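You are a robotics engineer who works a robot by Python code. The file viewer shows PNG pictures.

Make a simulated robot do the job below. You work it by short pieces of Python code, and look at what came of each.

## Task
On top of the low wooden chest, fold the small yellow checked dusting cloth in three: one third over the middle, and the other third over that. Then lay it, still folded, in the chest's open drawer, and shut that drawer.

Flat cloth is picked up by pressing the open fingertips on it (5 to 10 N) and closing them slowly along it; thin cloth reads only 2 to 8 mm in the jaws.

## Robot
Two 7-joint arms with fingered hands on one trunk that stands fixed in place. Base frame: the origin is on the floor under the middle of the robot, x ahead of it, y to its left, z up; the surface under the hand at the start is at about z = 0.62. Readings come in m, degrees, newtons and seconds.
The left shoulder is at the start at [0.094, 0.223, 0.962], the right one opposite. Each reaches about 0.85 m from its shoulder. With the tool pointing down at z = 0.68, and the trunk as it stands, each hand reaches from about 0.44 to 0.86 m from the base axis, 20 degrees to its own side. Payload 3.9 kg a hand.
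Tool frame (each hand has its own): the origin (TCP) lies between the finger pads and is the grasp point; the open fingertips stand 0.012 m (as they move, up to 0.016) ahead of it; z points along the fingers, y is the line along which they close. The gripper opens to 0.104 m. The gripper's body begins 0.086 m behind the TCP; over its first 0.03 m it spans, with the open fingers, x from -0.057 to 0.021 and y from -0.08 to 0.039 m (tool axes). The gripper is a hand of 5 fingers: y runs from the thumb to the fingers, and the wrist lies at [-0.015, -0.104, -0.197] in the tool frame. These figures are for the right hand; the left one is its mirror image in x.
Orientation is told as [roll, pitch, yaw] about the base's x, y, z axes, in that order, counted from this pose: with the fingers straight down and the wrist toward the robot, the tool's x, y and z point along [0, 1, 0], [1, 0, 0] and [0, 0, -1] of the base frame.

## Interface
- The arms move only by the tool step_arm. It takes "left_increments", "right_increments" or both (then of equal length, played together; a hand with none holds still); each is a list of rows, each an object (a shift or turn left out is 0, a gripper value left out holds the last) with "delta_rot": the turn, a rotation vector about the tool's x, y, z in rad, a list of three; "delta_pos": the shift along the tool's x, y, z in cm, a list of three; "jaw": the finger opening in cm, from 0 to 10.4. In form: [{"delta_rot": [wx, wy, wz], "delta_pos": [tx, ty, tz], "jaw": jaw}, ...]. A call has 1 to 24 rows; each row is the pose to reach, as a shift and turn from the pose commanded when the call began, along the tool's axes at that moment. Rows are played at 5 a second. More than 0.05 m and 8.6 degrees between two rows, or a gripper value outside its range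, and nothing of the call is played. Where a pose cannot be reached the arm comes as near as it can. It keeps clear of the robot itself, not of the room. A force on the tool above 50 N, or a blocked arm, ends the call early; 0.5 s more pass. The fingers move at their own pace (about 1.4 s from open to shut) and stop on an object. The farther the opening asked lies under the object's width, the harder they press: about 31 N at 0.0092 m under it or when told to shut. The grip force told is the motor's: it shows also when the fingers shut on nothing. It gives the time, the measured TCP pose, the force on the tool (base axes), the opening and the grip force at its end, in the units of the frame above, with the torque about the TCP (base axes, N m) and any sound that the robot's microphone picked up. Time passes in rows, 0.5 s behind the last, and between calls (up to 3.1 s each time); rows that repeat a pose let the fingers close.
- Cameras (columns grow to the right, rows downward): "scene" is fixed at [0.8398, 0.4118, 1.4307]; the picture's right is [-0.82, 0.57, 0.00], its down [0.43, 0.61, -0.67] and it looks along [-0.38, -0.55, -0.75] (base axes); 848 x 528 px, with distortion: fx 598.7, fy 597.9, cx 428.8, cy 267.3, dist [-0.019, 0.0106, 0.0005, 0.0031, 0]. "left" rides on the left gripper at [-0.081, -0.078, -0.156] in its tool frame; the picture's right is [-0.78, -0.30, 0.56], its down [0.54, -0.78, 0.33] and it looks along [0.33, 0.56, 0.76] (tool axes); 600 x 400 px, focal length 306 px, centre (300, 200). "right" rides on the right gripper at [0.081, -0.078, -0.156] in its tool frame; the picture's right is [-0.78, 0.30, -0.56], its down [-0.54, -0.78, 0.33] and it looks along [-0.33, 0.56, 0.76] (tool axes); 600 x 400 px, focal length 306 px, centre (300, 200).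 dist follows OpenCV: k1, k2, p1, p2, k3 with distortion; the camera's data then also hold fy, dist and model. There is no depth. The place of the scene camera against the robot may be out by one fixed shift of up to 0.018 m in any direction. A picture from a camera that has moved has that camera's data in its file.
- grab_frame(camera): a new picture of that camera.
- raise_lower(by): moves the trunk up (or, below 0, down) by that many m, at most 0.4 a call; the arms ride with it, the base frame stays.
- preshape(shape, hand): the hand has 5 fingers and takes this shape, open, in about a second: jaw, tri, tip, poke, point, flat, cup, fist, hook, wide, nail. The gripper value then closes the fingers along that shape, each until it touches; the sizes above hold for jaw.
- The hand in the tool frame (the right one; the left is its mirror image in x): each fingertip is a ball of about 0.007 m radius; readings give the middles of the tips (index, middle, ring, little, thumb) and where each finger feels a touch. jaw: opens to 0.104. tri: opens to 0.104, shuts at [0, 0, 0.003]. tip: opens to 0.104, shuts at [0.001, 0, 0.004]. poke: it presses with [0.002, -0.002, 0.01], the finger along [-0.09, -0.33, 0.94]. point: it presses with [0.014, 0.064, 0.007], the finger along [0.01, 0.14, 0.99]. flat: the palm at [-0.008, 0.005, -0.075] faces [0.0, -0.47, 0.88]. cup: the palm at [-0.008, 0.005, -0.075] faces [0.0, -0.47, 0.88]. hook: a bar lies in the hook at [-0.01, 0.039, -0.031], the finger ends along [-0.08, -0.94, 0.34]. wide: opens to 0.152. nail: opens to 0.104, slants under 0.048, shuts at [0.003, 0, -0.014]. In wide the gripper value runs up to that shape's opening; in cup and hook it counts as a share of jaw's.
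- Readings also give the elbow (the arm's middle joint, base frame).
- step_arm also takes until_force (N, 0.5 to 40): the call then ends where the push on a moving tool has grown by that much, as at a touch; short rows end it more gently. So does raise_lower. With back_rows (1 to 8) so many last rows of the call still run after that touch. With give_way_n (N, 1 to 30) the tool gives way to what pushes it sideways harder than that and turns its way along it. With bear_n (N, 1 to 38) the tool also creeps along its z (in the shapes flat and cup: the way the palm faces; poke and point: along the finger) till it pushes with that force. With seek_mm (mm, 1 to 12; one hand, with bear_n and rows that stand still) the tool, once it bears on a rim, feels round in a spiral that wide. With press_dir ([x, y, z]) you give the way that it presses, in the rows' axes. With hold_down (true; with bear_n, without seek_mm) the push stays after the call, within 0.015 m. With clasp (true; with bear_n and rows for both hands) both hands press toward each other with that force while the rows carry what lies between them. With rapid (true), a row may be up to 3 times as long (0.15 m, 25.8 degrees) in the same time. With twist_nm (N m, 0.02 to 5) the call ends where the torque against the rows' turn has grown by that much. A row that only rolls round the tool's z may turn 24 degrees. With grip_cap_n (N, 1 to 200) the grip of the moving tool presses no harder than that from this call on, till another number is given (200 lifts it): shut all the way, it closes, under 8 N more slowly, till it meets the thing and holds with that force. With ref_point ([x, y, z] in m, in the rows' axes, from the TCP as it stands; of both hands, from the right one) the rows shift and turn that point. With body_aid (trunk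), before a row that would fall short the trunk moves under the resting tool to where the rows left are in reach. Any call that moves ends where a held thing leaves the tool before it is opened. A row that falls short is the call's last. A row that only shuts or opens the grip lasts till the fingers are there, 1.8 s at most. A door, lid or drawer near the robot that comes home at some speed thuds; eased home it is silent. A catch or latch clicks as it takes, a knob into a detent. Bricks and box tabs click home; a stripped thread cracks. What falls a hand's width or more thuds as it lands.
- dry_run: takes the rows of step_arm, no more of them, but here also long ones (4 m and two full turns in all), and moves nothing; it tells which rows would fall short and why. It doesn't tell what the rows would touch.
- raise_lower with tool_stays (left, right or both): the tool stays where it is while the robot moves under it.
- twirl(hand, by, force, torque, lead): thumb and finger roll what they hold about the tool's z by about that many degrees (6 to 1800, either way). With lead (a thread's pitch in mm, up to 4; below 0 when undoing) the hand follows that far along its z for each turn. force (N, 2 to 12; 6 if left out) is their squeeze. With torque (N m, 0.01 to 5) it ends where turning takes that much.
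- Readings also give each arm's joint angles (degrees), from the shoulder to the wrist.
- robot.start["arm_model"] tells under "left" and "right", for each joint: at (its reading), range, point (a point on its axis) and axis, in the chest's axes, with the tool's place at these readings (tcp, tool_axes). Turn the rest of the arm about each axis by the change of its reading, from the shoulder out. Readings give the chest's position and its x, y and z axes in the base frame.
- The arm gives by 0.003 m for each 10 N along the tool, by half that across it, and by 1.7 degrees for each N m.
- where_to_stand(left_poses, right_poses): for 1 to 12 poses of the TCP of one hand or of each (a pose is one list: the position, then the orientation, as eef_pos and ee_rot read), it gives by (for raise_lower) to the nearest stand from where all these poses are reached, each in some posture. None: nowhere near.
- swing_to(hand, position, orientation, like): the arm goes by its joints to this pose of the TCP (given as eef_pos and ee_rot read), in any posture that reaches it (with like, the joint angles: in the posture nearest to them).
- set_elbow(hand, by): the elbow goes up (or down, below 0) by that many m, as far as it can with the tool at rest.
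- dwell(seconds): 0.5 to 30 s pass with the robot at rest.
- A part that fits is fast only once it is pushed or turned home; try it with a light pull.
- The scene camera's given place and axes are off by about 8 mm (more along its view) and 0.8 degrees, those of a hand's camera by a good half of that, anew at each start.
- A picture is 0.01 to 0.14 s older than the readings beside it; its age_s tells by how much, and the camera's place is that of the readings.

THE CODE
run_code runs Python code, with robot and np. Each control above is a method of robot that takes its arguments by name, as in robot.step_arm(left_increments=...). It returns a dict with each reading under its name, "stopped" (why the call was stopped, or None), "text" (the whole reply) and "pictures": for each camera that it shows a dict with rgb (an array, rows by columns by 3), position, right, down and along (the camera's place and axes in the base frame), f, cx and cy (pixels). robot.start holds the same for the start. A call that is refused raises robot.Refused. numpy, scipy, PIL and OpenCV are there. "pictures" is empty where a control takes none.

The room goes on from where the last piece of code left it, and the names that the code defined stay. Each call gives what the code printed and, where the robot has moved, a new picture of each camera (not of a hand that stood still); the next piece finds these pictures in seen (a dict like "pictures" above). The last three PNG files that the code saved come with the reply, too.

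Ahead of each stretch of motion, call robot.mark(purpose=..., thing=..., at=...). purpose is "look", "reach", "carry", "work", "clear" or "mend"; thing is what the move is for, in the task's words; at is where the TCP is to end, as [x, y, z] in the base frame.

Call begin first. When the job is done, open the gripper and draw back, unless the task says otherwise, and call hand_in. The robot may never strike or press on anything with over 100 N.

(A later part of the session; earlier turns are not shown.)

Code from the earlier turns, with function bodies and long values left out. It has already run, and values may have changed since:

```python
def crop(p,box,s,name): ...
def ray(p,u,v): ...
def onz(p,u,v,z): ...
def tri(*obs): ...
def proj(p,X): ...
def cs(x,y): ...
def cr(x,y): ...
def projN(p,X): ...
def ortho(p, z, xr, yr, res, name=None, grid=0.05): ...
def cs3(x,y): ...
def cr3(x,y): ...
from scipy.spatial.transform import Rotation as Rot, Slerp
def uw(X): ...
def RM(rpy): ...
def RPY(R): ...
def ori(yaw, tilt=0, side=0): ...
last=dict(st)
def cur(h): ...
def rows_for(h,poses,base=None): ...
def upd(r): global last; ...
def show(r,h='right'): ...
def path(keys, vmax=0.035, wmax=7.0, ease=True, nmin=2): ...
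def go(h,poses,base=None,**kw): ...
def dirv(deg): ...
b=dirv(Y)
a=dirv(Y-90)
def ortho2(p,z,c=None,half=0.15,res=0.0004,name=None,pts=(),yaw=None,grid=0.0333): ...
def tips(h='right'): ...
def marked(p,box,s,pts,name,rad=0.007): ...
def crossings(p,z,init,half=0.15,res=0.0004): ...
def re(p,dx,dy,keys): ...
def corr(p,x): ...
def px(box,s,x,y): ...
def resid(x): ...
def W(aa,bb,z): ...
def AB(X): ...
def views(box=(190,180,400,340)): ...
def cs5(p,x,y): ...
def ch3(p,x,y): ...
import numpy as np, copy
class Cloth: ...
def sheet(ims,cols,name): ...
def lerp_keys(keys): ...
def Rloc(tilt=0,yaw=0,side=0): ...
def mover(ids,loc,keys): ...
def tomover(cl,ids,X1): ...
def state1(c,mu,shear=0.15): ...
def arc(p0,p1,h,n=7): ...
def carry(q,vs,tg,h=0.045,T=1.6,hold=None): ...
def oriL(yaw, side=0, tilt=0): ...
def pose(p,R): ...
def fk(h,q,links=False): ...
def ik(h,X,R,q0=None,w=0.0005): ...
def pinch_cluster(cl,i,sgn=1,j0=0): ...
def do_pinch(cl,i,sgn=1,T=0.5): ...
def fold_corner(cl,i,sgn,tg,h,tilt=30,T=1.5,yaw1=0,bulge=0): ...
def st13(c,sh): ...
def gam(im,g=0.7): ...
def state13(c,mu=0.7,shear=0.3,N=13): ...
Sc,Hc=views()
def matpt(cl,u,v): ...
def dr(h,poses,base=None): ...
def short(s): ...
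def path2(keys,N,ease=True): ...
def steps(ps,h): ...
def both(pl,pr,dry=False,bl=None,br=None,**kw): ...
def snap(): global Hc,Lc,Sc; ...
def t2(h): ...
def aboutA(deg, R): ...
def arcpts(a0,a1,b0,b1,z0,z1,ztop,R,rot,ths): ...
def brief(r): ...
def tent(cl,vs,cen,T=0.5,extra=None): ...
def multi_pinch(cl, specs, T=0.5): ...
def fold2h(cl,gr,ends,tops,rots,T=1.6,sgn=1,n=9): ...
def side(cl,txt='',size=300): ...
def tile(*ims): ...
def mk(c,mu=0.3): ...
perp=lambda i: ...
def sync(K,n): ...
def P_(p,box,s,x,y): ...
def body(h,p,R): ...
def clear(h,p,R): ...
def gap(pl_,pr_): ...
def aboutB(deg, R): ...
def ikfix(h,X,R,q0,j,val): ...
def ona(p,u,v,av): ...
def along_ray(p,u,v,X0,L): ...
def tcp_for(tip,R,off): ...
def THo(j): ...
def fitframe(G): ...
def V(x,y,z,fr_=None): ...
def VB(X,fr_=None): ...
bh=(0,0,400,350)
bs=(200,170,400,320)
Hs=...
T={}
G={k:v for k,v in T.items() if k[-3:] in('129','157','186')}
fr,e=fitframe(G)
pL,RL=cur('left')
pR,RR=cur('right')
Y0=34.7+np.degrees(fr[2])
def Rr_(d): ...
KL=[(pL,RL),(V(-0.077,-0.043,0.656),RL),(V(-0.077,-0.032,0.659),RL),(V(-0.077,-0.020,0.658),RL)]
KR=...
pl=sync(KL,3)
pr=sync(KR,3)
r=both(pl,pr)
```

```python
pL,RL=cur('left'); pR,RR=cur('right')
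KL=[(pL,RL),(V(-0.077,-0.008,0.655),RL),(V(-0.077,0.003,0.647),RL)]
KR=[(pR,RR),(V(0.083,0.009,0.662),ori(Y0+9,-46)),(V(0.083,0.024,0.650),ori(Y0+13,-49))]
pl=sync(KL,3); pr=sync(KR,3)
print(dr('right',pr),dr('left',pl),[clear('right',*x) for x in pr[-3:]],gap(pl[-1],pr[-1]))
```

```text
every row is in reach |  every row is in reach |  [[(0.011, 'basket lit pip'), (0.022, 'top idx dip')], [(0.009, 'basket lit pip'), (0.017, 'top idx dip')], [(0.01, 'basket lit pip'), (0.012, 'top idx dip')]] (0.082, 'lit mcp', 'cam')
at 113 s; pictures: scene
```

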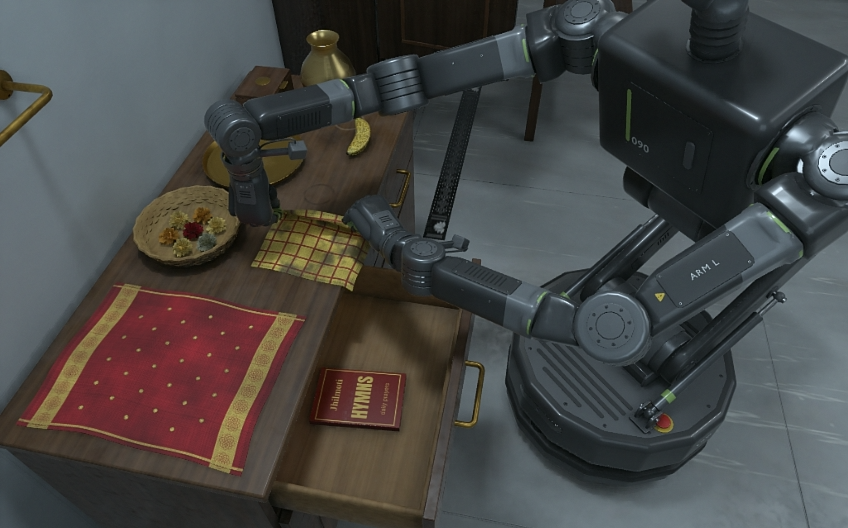

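```python
robot.mark(purpose='work',thing='first third of the yellow checked dusting cloth',at=pr[-1][0].tolist())
r=both(pl,pr); brief(r)
snap()
marked(Sc,(200,170,400,320),6,t2('left')+t2('right'),'s_z.png')
marked(Hc,(0,0,400,400),3,t2('left')+t2('right'),'h_z.png')
marked(Lc,(200,130,450,400),4,t2('left')+t2('right'),'l_z.png')
```

```text
t 115.4 None []
  left [-0.102 -0.062  0.648] [17.2, -41.0, -101.6] F [0.8, -0.2, 0.0] w 0.0068 4.6 None [71.1, -8.1, -77.8, 56.0, 131.1, -25.1, -97.1]
  right [ 0.053 -0.025  0.652] [0.1, 49.1, 53.2] F [-0.3, -0.2, 0.6] w 0.0 10.2 None [88.8, 24.6, -52.0, 30.1, 46.2, -96.6, -53.7]
at 116 s; pictures: scene, right, left, s_z.png, h_z.png, l_z.png
```

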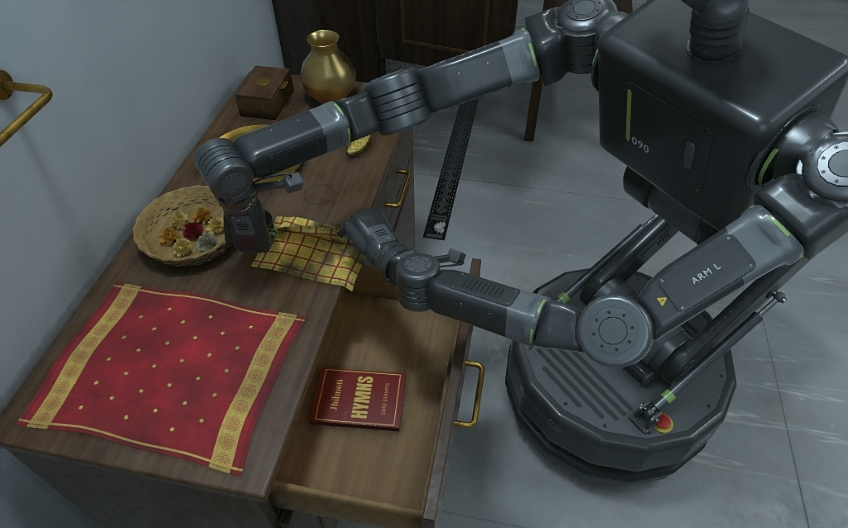

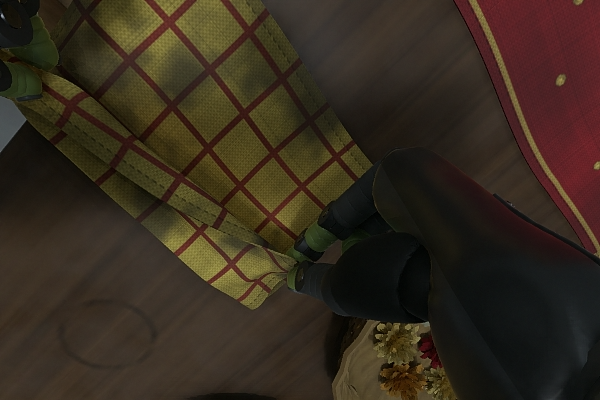

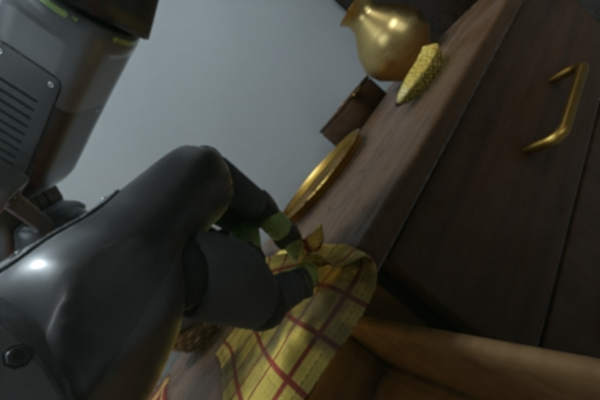

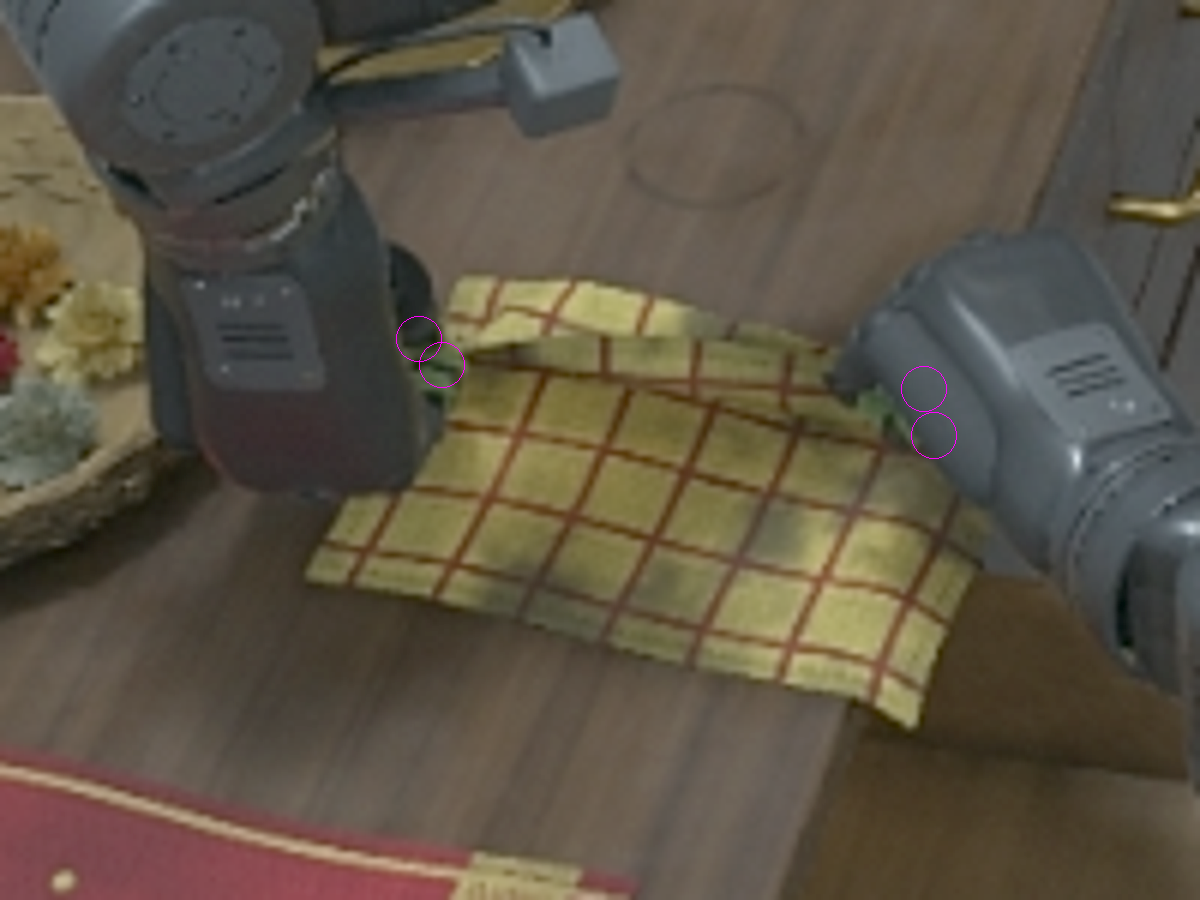

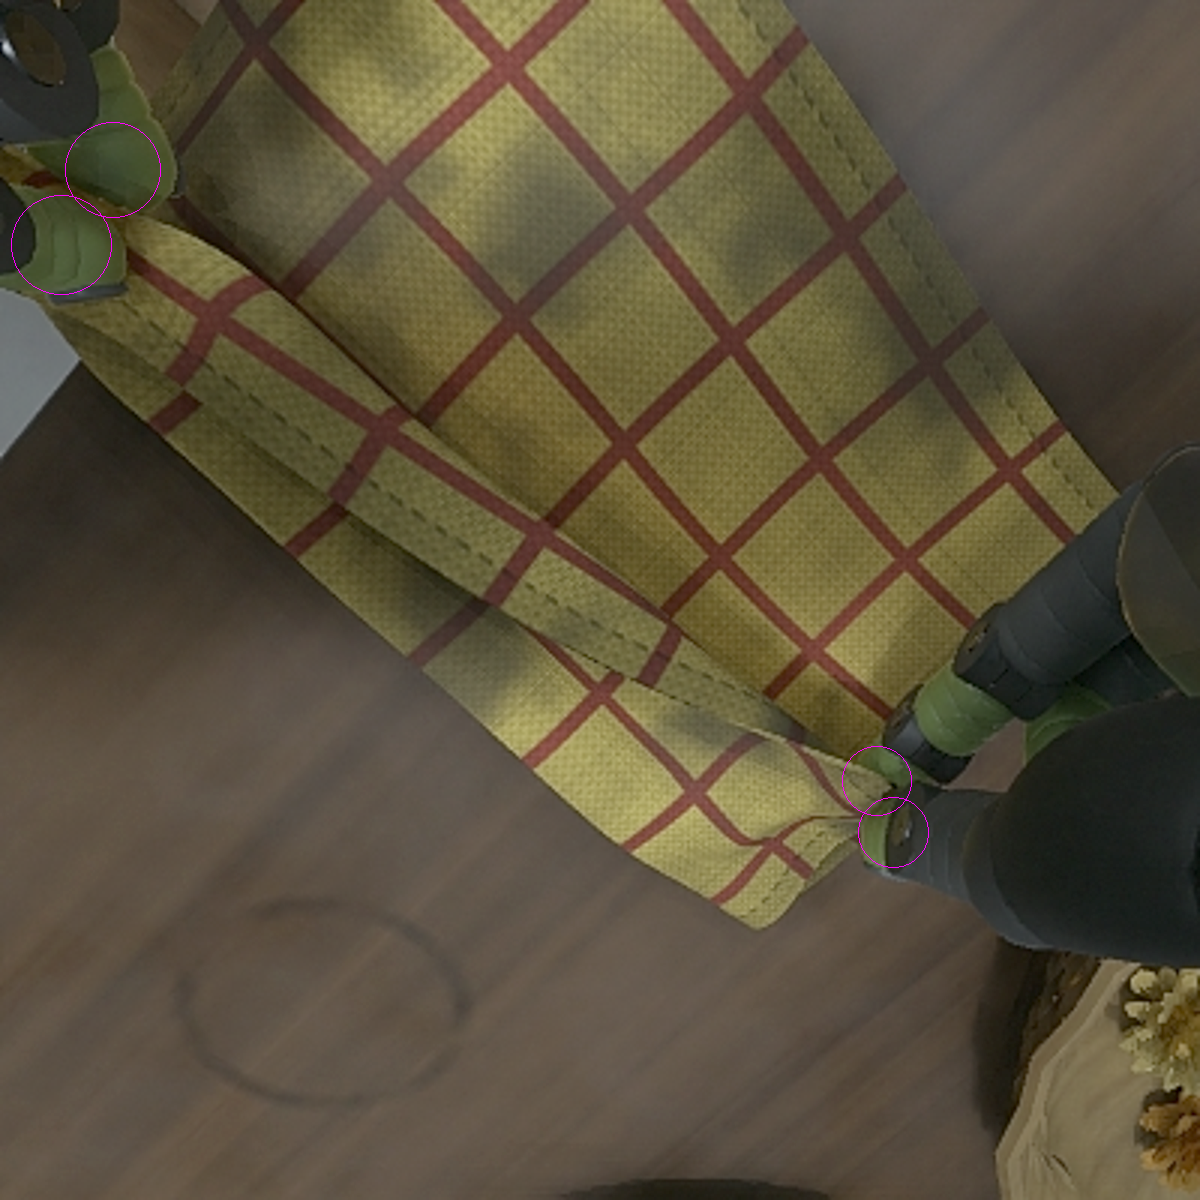

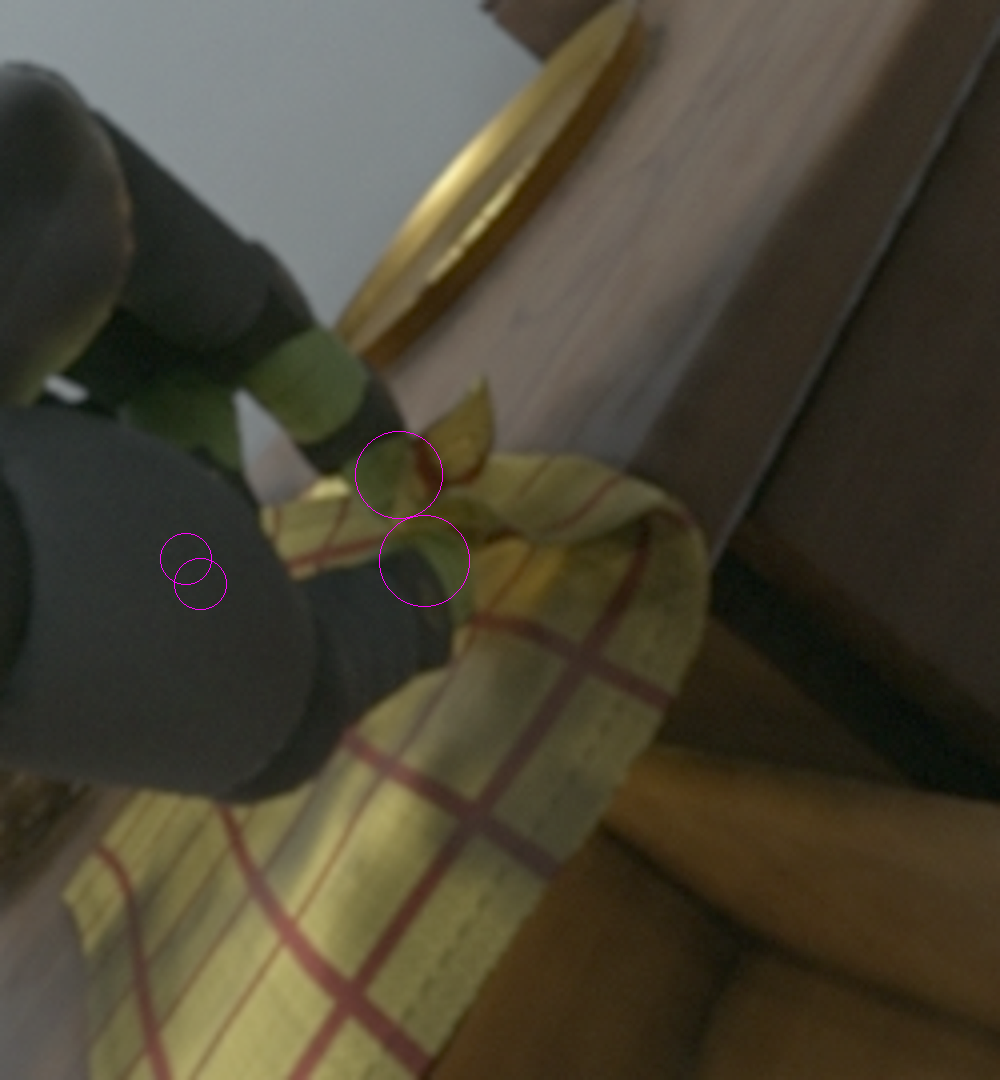

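```python
bh=(0,0,400,400); bs=(200,170,400,320)
Hs={'L2 s14':((385,428),(787,390)),'L3 s14':((542,535),(695,385)),'L4 s14':((675,625),(605,373)),
'L2 e':((338,500),(790,355)),'L3 e':((492,600),(698,342)),'L4 e':((648,682),(605,337)),'L5 e':((797,742),(515,348)),
'L5 s43':((697,795),(555,318)),'L6 s43':((772,845),(487,317)),
'L4 fold':((528,765),(655,297)),'L5 fold':((625,848),(577,281)),'L6 fold':((716,902),(500,278)),'corner fold':((760,930),(460,278)),
'L3 s129':((625,445),(683,470)),'L3 s157':((733,345),(652,540)),'L3 s186':((847,240),(618,607))}
for k,(h,s) in Hs.items():
    X,e=tri(P_(Hc,bh,3,*h),P_(Sc,bs,6,*s)); print(k,VB(X),e)
for nm,xy in [('L1 fold',(155,425)),('L2 fold',(290,552)),('L3 fold',(415,662)),('L4 fold',(528,765))]:
    print(nm,[VB(onz(*P_(Hc,bh,3,*xy),z)) for z in (0.63,0.636)])
print([VB(x) for x in t2('left')],[VB(x) for x in t2('right')])
```

```text
L2 s14 [-0.028  0.008  0.646] [0.0014, 0.0014]
L3 s14 [0.    0.013 0.647] [0.0012, 0.0012]
L4 s14 [0.026 0.021 0.653] [0.0008, 0.0008]
L2 e [-0.025 -0.006  0.648] [0.0009, 0.0009]
L3 e [0.002 0.002 0.654] [0.0009, 0.0009]
L4 e [0.028 0.012 0.66 ] [0.001, 0.001]
L5 e [0.054 0.023 0.659] [0.0013, 0.0013]
L5 s43 [ 0.055 -0.003  0.647] [0.0016, 0.0016]
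L6 s43 [ 0.078 -0.003  0.642] [0.0005, 0.0005]
L4 fold [ 0.031 -0.026  0.64 ] [0.0014, 0.0014]
L5 fold [ 0.056 -0.024  0.644] [0.001, 0.001]
L6 fold [ 0.082 -0.022  0.64 ] [0.0001, 0.0001]
corner fold [ 0.098 -0.024  0.634] [0.0001, 0.0001]
L3 s129 [-0.     0.03   0.626] [0.0006, 0.0006]
L3 s157 [-0.001  0.058  0.623] [0.0008, 0.0008]
L3 s186 [-0.002  0.086  0.624] [0.001, 0.001]
L1 fold [array([-0.053, -0.026,  0.63 ]), array([-0.052, -0.022,  0.636])]
L2 fold [array([-0.025, -0.028,  0.63 ]), array([-0.024, -0.024,  0.636])]
L3 fold [array([ 0.005, -0.029,  0.63 ]), array([ 0.004, -0.026,  0.636])]
L4 fold [array([ 0.035, -0.031,  0.63 ]), array([ 0.033, -0.027,  0.636])]
[array([-0.071, -0.002,  0.65 ]), array([-0.077,  0.007,  0.64 ])] [array([0.08 , 0.024, 0.645]), array([0.088, 0.021, 0.652])]
at 116 s; pictures: none, as the robot has not moved
```

```python
pL,RL=cur('left')
print('z_t',RL[:,2]@a,RL[:,2]@b,RL[2,2],' y',RL[:,1]@a,RL[:,1]@b,RL[2,1])
ps=[(V(-0.077,0.003,0.648),RL,1.4),(V(-0.077,0.004,0.649),RL,2.2),(V(-0.078,0.006,0.649),RL,2.6),(V(-0.083,0.013,0.651),RL,2.6),(V(-0.092,0.023,0.655),RL,2.6),(V(-0.104,0.035,0.660),RL,2.6),(V(-0.117,0.047,0.665),RL,2.6),(V(-0.128,0.057,0.669),RL,2.6),(V(-0.134,0.062,0.671),RL,2.6)]
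robot.mark(purpose='clear',thing='near corner of the yellow checked dusting cloth',at=ps[-1][0].tolist())
r=go('left',ps); brief(r)
snap()
marked(Sc,(200,170,400,320),6,t2('left')+t2('right'),'s_z.png')
marked(Hc,(0,0,400,400),3,t2('left')+t2('right'),'h_z.png')
marked(Lc,(200,130,500,400),4,t2('left')+t2('right'),'l_z.png')
```

```text
z_t 0.6467763350678447 -0.24879775227434653 -0.7209577316732511  y 0.5214155744471124 -0.5456302312042655 0.656059028990507
t 117.8 None []
  left [-0.166 -0.009  0.67 ] [17.3, -41.0, -101.6] F [0.4, 0.5, -0.2] w 0.0275 0.1 None [73.7, 7.1, -79.5, 72.9, 131.5, -24.2, -91.2]
  right [ 0.053 -0.025  0.652] [0.2, 49.1, 53.3] F [-0.5, -0.5, 0.4] w 0.0 10.1 None [88.8, 24.4, -52.1, 29.6, 46.2, -96.4, -53.9]
at 118 s; pictures: scene, left, s_z.png, h_z.png, l_z.png
```

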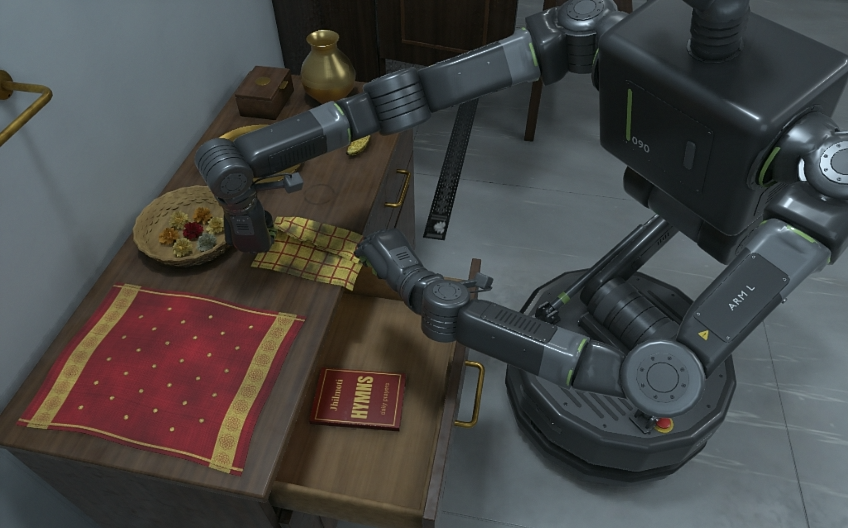

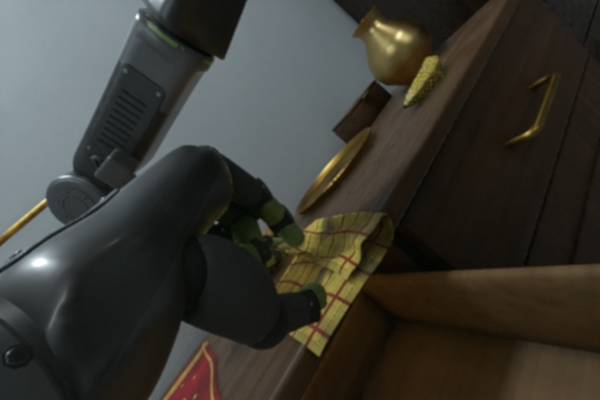

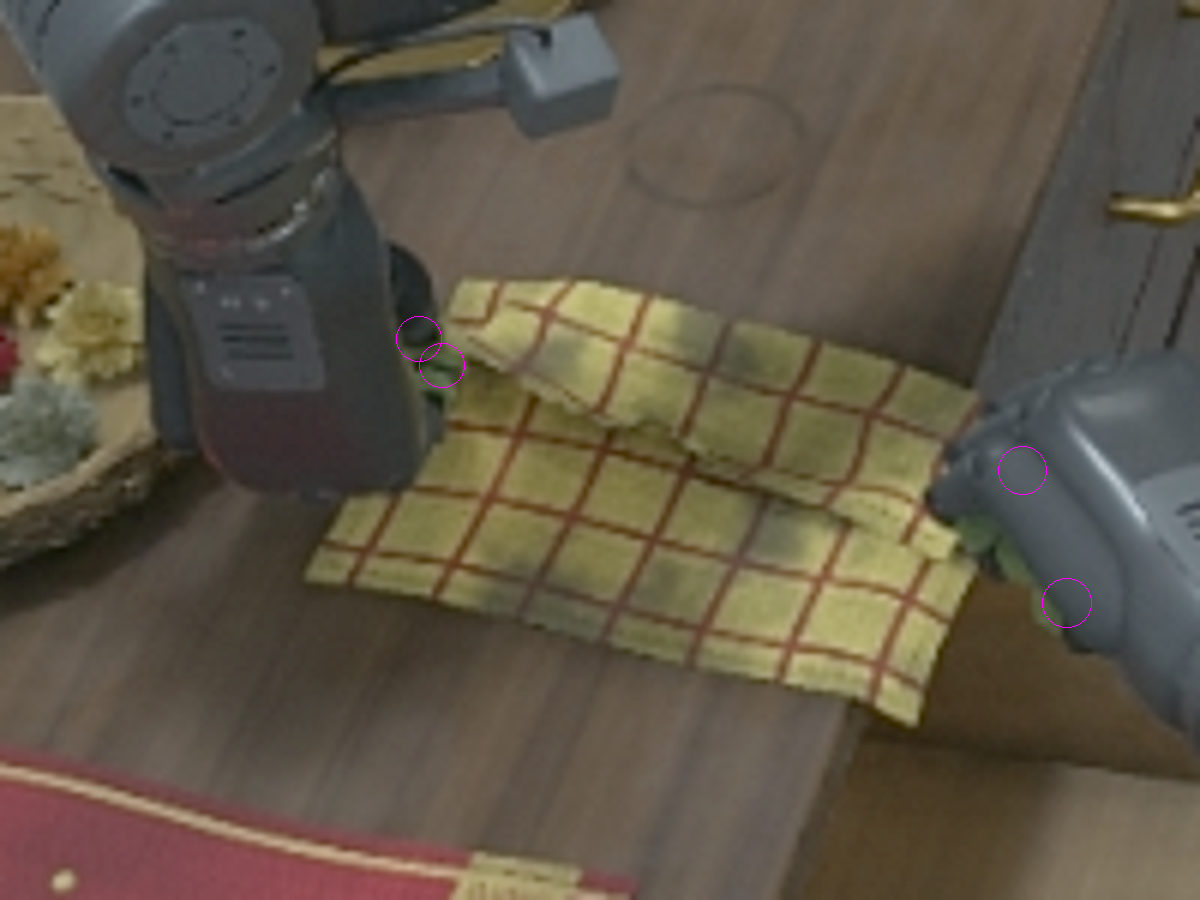

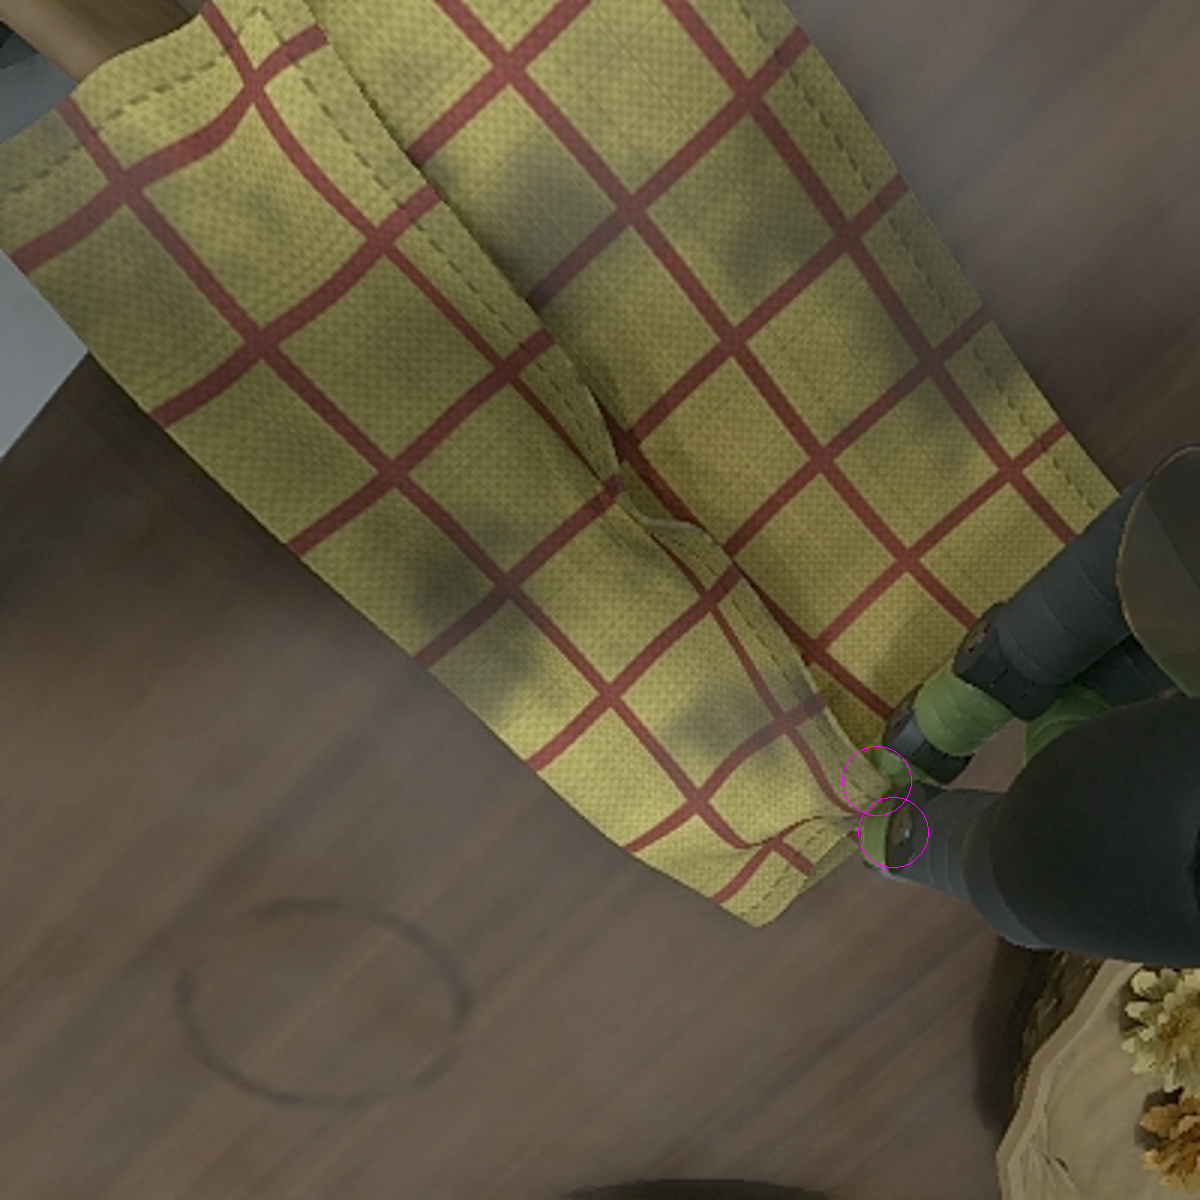

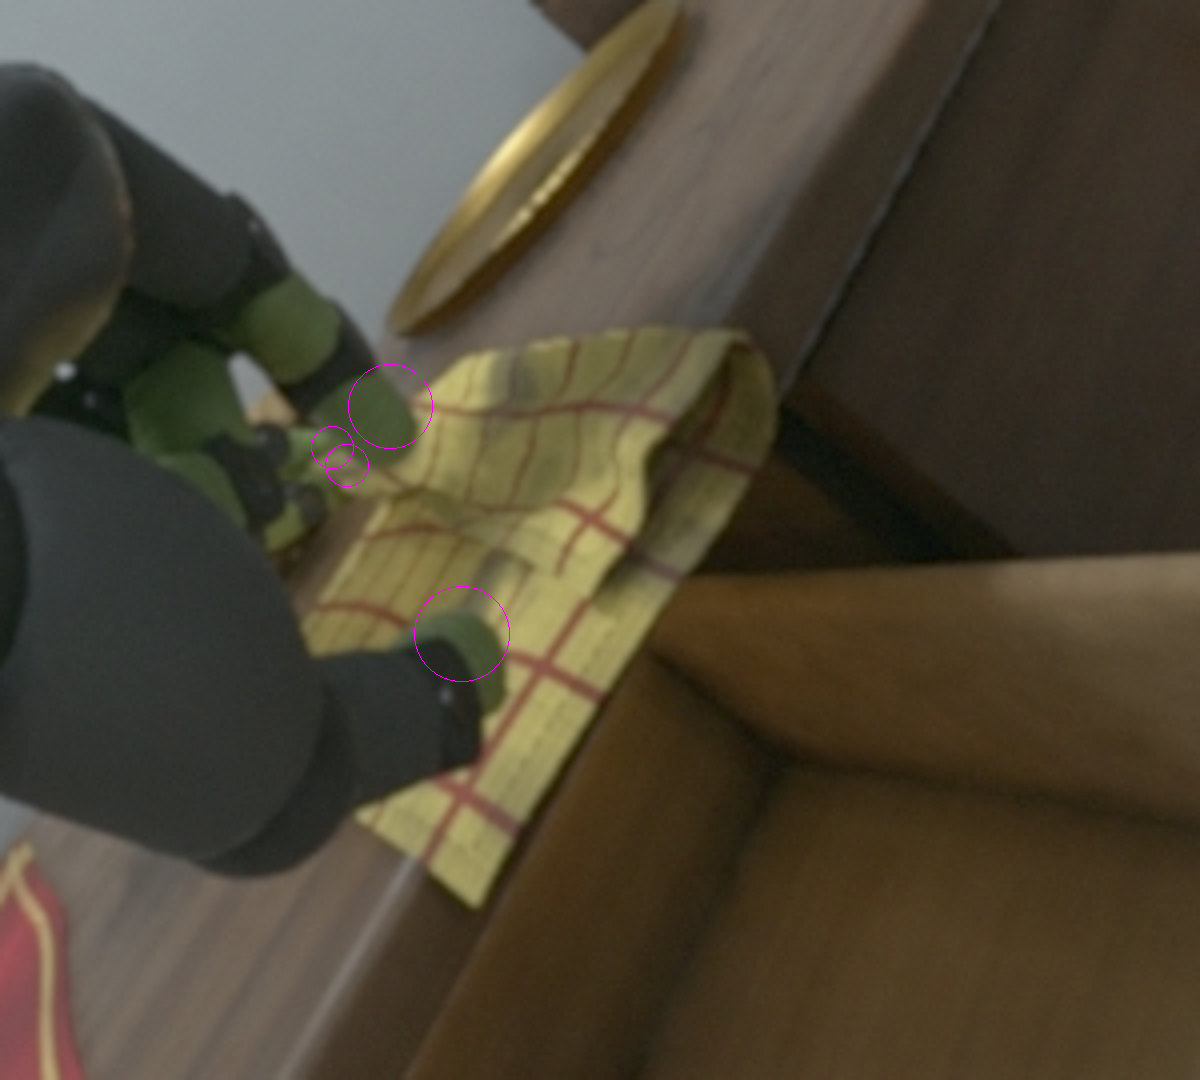

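```python
xh=V(1,0,0)-V(0,0,0); yh=V(0,1,0)-V(0,0,0); zh=np.array([0,0,1.])
def Lroll(th,el=18,az=10):
    el,az,th=np.radians([el,az,th])
    w=-np.cos(el)*np.cos(az)*xh+np.cos(el)*np.sin(az)*yh+np.sin(el)*zh
    e=zh-(zh@w)*w; e/=np.linalg.norm(e)
    e=Rot.from_rotvec(-w*th).as_matrix()@e
    y=-0.467*w+0.884*e; z=-0.884*w-0.467*e; y/=np.linalg.norm(y); z/=np.linalg.norm(z)
    return np.c_[np.cross(y,z),y,z]
print(Lroll(90)[:,1]@yh, RPY(Lroll(0)))
arc=[(0.088,0.622,0),(0.075,0.645,28),(0.05,0.664,58),(0.025,0.672,88),(0.0,0.671,114),(-0.016,0.662,135)]
q=np.array(last['left_joint angles'])
for el,az in [(18,10),(18,25),(25,20),(30,30),(20,40)]:
    q=np.array(last['left_joint angles']); out=[]
    for y,z,th in arc:
        q,e,m=ik('left',V(-0.086,y,z),Lroll(th,el,az),q); x,r_,pts=fk('left',q,True); out.append((q.round().astype(int).tolist(),round(e,3),round(m),pts[3].round(2).tolist()))
    print(el,az,dr('left',[(V(-0.086,y,z),Lroll(th,el,az)) for y,z,th in arc]))
    for o in out[::5]: print('    ',o)
print('right')
for yaw in (85,75,65):
  for mr in (50,35):
    ps=[(V(0.077,0.077,0.67),ori(yaw)),(V(0.077,0.077,0.633),ori(yaw))]+[(V(0.077,y,z),Rot.from_rotvec(xh*np.radians(mr*f)).as_matrix()@ori(yaw)) for y,z,f in [(0.06,0.655,0.3),(0.03,0.668,0.6),(0.0,0.662,1)]]
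    print(yaw,mr,dr('right',ps),[clear('right',*x)[0] for x in ps])
```

```text
-0.9479104186550927 [  0.    -44.153 -59.733]
18 10 every row is in reach | 
     ([69, 1, -85, 67, 131, 8, -77], np.float64(0.0), 24, [0.35, 0.21, 0.76])
     ([108, -23, -136, 79, 159, 31, -172], np.float64(0.006), 0, [0.39, 0.08, 0.95])
18 25 every row is in reach | 
     ([66, -2, -71, 55, 135, -20, -92], np.float64(0.0), 21, [0.34, 0.19, 0.75])
     ([74, -5, -90, 75, 59, -19, -134], np.float64(0.0), 18, [0.36, 0.18, 0.78])
25 20 every row is in reach | 
     ([77, 0, -90, 62, 127, -5, -65], np.float64(0.0), 23, [0.38, 0.2, 0.8])
     ([77, -7, -92, 77, 45, -28, -113], np.float64(0.0), 16, [0.37, 0.16, 0.8])
30 30 every row is in reach | 
     ([78, -4, -85, 52, 128, -23, -71], np.float64(0.0), 19, [0.38, 0.18, 0.81])
     ([80, -8, -90, 72, 75, -32, -144], np.float64(0.0), 15, [0.38, 0.16, 0.82])
20 40 left : row 6 (row 6: joint 7 at its end ; short by 0.014 m and 15.0 degrees; another posture of the arm reaches the last pose; ) | 
     ([74, -11, -74, 32, 144, -46, -102], np.float64(0.0), 12, [0.36, 0.14, 0.79])
     ([74, -6, -84, 70, 90, -31, -172], np.float64(0.014), 0, [0.37, 0.17, 0.79])
right
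85 50 right : row 1, 2 (row 1: joint 4 at its end ; short by 0.006 m and 6.0 degrees; another posture of the arm reaches the last pose; ) |  [(0.041, 'basket th ip'), (0.015, 'top idx dip'), (0.034, 'basket th ip'), (0.043, 'basket th ip'), (0.029, 'top cam')]
85 35 right : row 1, 2, 3 (row 1: joint 4 at its end ; short by 0.006 m and 6.0 degrees; another posture of the arm reaches the last pose; ) |  [(0.041, 'basket th ip'), (0.015, 'top idx dip'), (0.034, 'basket th ip'), (0.044, 'basket th ip'), (0.037, 'top th ip')]
75 50 every row is in reach |  [(0.044, 'basket th ip'), (0.015, 'top idx dip'), (0.037, 'top th ip'), (0.044, 'top th ip'), (0.028, 'top th ip')]
75 35 every row is in reach |  [(0.044, 'basket th ip'), (0.015, 'top idx dip'), (0.038, 'basket th ip'), (0.047, 'basket th ip'), (0.035, 'top th ip')]
65 50 every row is in reach |  [(0.047, 'basket th ip'), (0.015, 'top idx dip'), (0.037, 'top th ip'), (0.043, 'top th ip'), (0.027, 'top th ip')]
65 35 every row is in reach |  [(0.047, 'basket th ip'), (0.015, 'top idx dip'), (0.039, 'top th ip'), (0.047, 'top th ip'), (0.034, 'top th ip')]
at 118 s; pictures: scene
```

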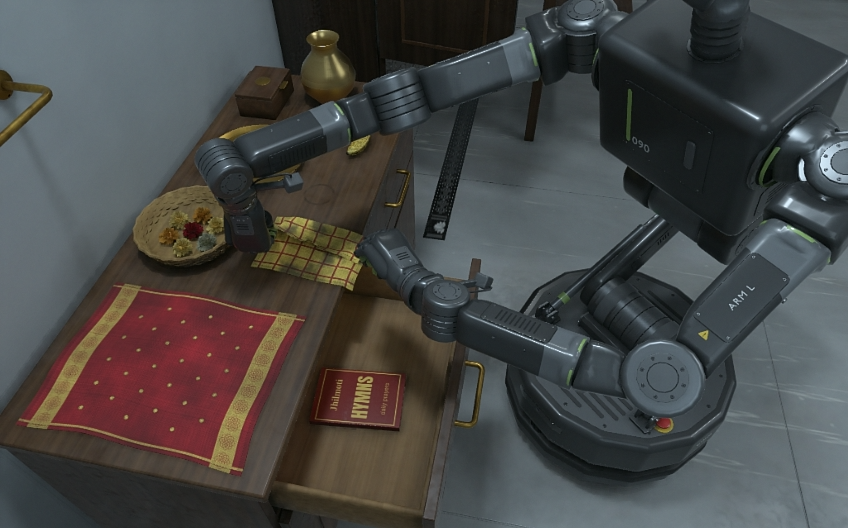

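```python
bl_=(200,130,500,400)
for k,l,s in [('nl',(478,908),(915,727)),('L0 s186',(462,797),(880,668)),('L0 s157',(543,668),(907,598)),('near e s186',(517,832),(922,692)),('near e s157',(605,698),(947,622)),('L0 left e',(428,862),(872,700)),('flap L0 s14',(592,520),(918,522)),('L0 s71',(700,447),(960,520))]:
    X,e=tri(P_(Lc,bl_,4,*l),P_(Sc,bs,6,*s)); print(k,VB(X),AB(X),e)
for k,h,s in [('L0 s14',(258,85),(918,522)),('L1 s14',(382,240),(840,490)),('L2 s14',(510,372),(768,468)),('L4 s14',(712,600),(605,405)),('L1 e',(437,190),(825,508)),('L2 e',(552,333),(752,482)),('L0 e',(323,35),(905,545)),('L1 s43',(262,347),(872,415)),('L2 s43',(395,473),(790,395)),('L3 s43',(508,585),(708,372)),('L4 s43',(610,697),(628,345)),('L0 s43',(125,188),(955,440))]:
    X,e=tri(P_(Hc,bh,3,*h),P_(Sc,bs,6,*s)); print(k,VB(X),e)
marked(Sc,(300,235,380,305),14,[V(-0.088,0.088,0.62)],'s_z.png')
marked(Lc,(270,260,370,370),10,[V(-0.088,0.088,0.62)]+t2('left'),'l_z.png')
```

```text
nl [-0.103  0.101  0.614] [-0.139  0.033  0.614] [0.0026, 0.0026]
L0 s186 [-0.087  0.088  0.621] [-0.122  0.021  0.621] [0.0026, 0.0026]
L0 s157 [-0.085  0.059  0.62 ] [-0.117 -0.007  0.62 ] [0.0027, 0.0027]
near e s186 [-0.1    0.088  0.614] [-0.134  0.02   0.614] [0.0023, 0.0023]
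near e s157 [-0.097  0.058  0.611] [-0.128 -0.009  0.611] [0.0027, 0.0027]
L0 left e [-0.09   0.1    0.621] [-0.125  0.034  0.621] [0.0028, 0.0028]
flap L0 s14 [-0.078  0.029  0.623] [-0.107 -0.036  0.623] [0.0004, 0.0004]
L0 s71 [-0.084  0.007  0.611] [-0.111 -0.059  0.611] [0.0049, 0.0049]
L0 s14 [-0.078  0.028  0.623] [0.0004, 0.0004]
L1 s14 [-0.051  0.024  0.626] [0.0002, 0.0002]
L2 s14 [-0.024  0.022  0.625] [0.0022, 0.0022]
L4 s14 [0.028 0.024 0.642] [0.0024, 0.0024]
L1 e [-0.05   0.037  0.63 ] [0.0013, 0.0013]
L2 e [-0.024  0.034  0.631] [0.0024, 0.0024]
L0 e [-0.077  0.04   0.624] [0.001, 0.001]
L1 s43 [-0.051 -0.003  0.631] [0.0012, 0.0012]
L2 s43 [-0.023 -0.003  0.632] [0.0013, 0.0013]
L3 s43 [ 0.004 -0.003  0.636] [0.0011, 0.0011]
L4 s43 [ 0.031 -0.004  0.64 ] [0.0013, 0.0013]
L0 s43 [-0.079  0.001  0.631] [0.0018, 0.0018]
at 118 s; pictures: s_z.png, l_z.png
```

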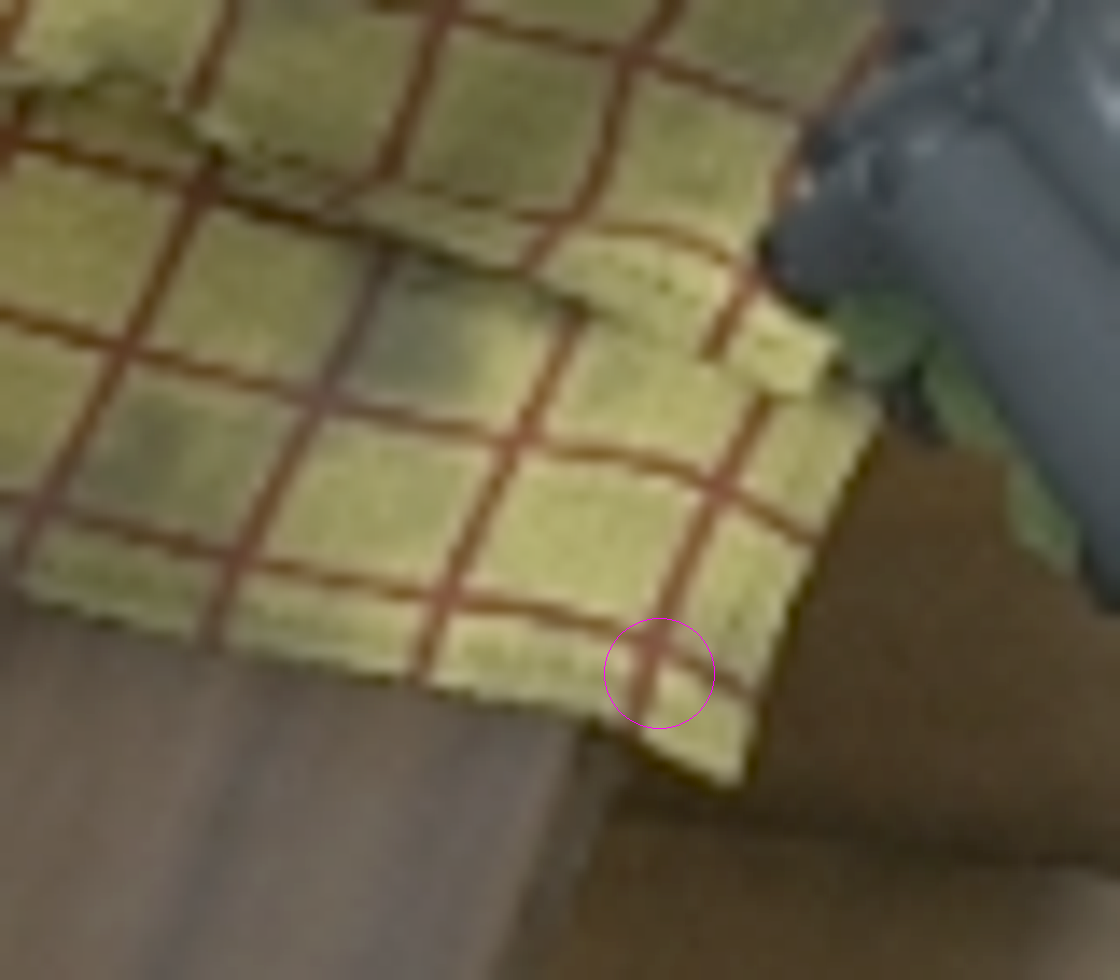

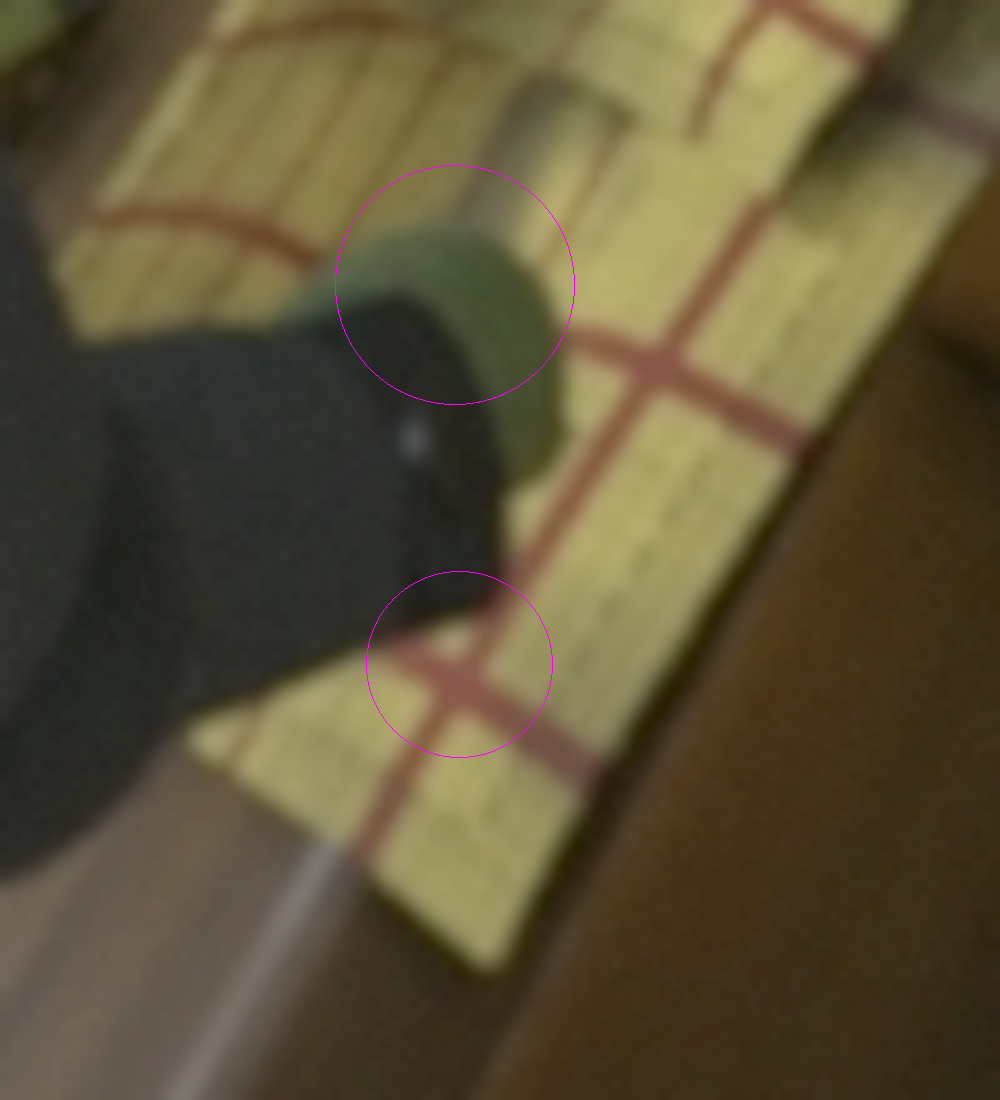

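```python
for xy in [(575,735),(520,870),(545,810)]: print(VB(onz(*P_(Sc,(300,235,380,305),14,*xy),0.622)))
pL,RL=cur('left'); pR,RR=cur('right')
RS=Lroll(0,11,20); print('y',RS[:,1]@xh,RS[:,1]@yh,RS[2,1])
pre=tcp_for(V(-0.122,0.088,0.600),RS,THo(4.2))
KLk=[(pL,RL,2.75),(0.5*(pL+pre)-0.008*xh+np.array([0,0,0.004]),Slerp([0,1],Rot.from_matrix([RL,RS]))(0.5).as_matrix(),3.6),(pre,RS,4.2)]
RG=ori(76)
y_=RR[:,1]
p1=pR-0.006*y_
KRk=[(p1,RR,2.0),(V(0.082,0.043,0.662),ori(56,-43),2.4),(V(0.079,0.064,0.674),ori(64,-24),2.8),(V(0.076,0.076,0.666),RG,2.8)]
pr=[(pR-0.002*y_,RR,0.8),(pR-0.005*y_,RR,1.6),(p1,RR,2.0)]+path2(KRk,12)
pl=path2(KLk,15)
# jaw steps of at least 0.35 cm
def jsteps(ps,j0):
    out=[];j=j0
    for i,(p,R,q) in enumerate(ps):
        if abs(q-j)>=0.35 and (abs(ps[-1][2]-q)>=0.35 or abs(ps[-1][2]-q)<1e-6): j=q
        out.append((p,R,round(j,2)))
    return out
pl=jsteps(pl,2.6); pr=jsteps(pr,0)
print([x[2] for x in pl],[x[2] for x in pr])
print(dr('left',pl),dr('right',pr),steps(pl,'left'),steps(pr,'right'))
print([clear('right',*x[:2])[0][0] for x in pr]); print([gap(x,y)[0] for x,y in zip(pl,pr)]); print([clear('left',*x[:2])[0] for x in pl][-2:])
print({k:uw(v[0]) for k,v in body('left',pre,RS).items() if k in('wrist','cam','th base','lit mcp')})
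```

```text
[-0.082  0.102  0.622]
[-0.083  0.124  0.622]
[-0.083  0.114  0.622]
y 0.5894106939945682 -0.21452794837220782 0.7788278328180451
[2.6, 2.6, 3.02, 3.02, 3.02, 3.39, 3.39, 3.39, 3.75, 3.75, 3.75, 3.75, 3.75, 3.75, 4.2] [0.8, 1.6, 2.0, 2.0, 2.4, 2.4, 2.4, 2.4, 2.4, 2.8, 2.8, 2.8, 2.8, 2.8, 2.8]
every row is in reach |  every row is in reach |  [0.005 2.025] [0.012 5.497]
[0.011, 0.011, 0.011, 0.017, 0.025, 0.032, 0.038, 0.043, 0.046, 0.046, 0.046, 0.046, 0.046, 0.044, 0.042]
[0.113, 0.117, 0.121, 0.127, 0.134, 0.144, 0.152, 0.152, 0.153, 0.153, 0.154, 0.152, 0.15, 0.148, 0.147]
[(0.026, 'top idx dip'), (0.022, 'top idx dip')]
{'lit mcp': array([0.531, 0.288, 0.686]), 'th base': array([0.458, 0.27 , 0.637]), 'wrist': array([0.367, 0.329, 0.667]), 'cam': array([0.371, 0.221, 0.662])}
at 118 s; pictures: scene
```

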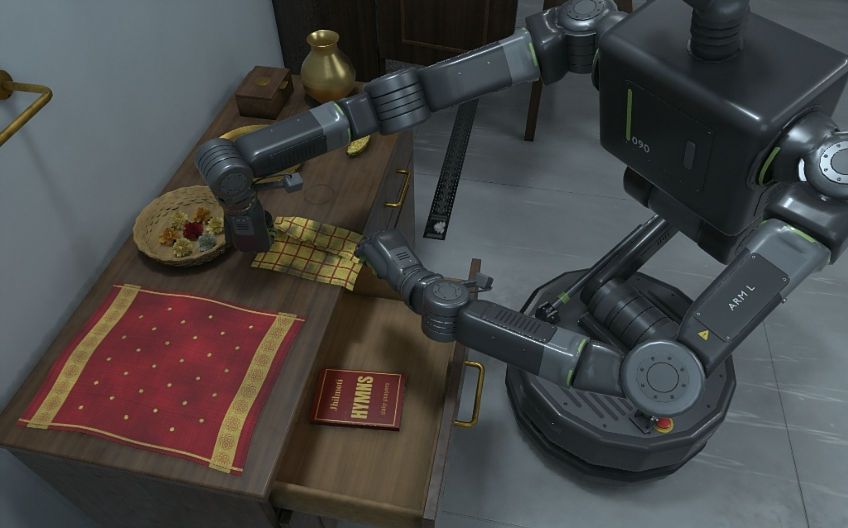

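```python
robot.mark(purpose='reach',thing='left corners of the yellow checked dusting cloth',at=pr[-1][0].tolist())
r=both(pl,pr); brief(r)
snap()
print([VB(x) for x in t2('left')],[VB(x) for x in t2('right')])
marked(Sc,(200,170,400,320),6,t2('left')+t2('right'),'s_z.png')
marked(Hc,(0,0,600,400),2,t2('left')+t2('right'),'h_z.png')
marked(Lc,(200,130,500,400),4,t2('left')+t2('right'),'l_z.png')
```

```text
t 121.3 None []
  left [-0.141  0.013  0.626] [-0.2, -51.0, -69.8] F [0.3, 0.1, 0.2] w 0.0419 0.0 None [56.0, 1.4, -64.3, 65.9, 136.1, -15.5, -101.9]
  right [0.041 0.025 0.665] [-0.4, 0.0, 75.8] F [-0.9, 0.4, 0.0] w 0.0267 0.0 None [85.3, 31.2, -28.2, 26.1, 74.6, -92.6, -91.2]
[array([-0.088,  0.074,  0.644]), array([-0.121,  0.087,  0.601])] [array([0.063, 0.093, 0.661]), array([0.088, 0.058, 0.662])]
at 121 s; pictures: scene, right, left, s_z.png, h_z.png, l_z.png
```

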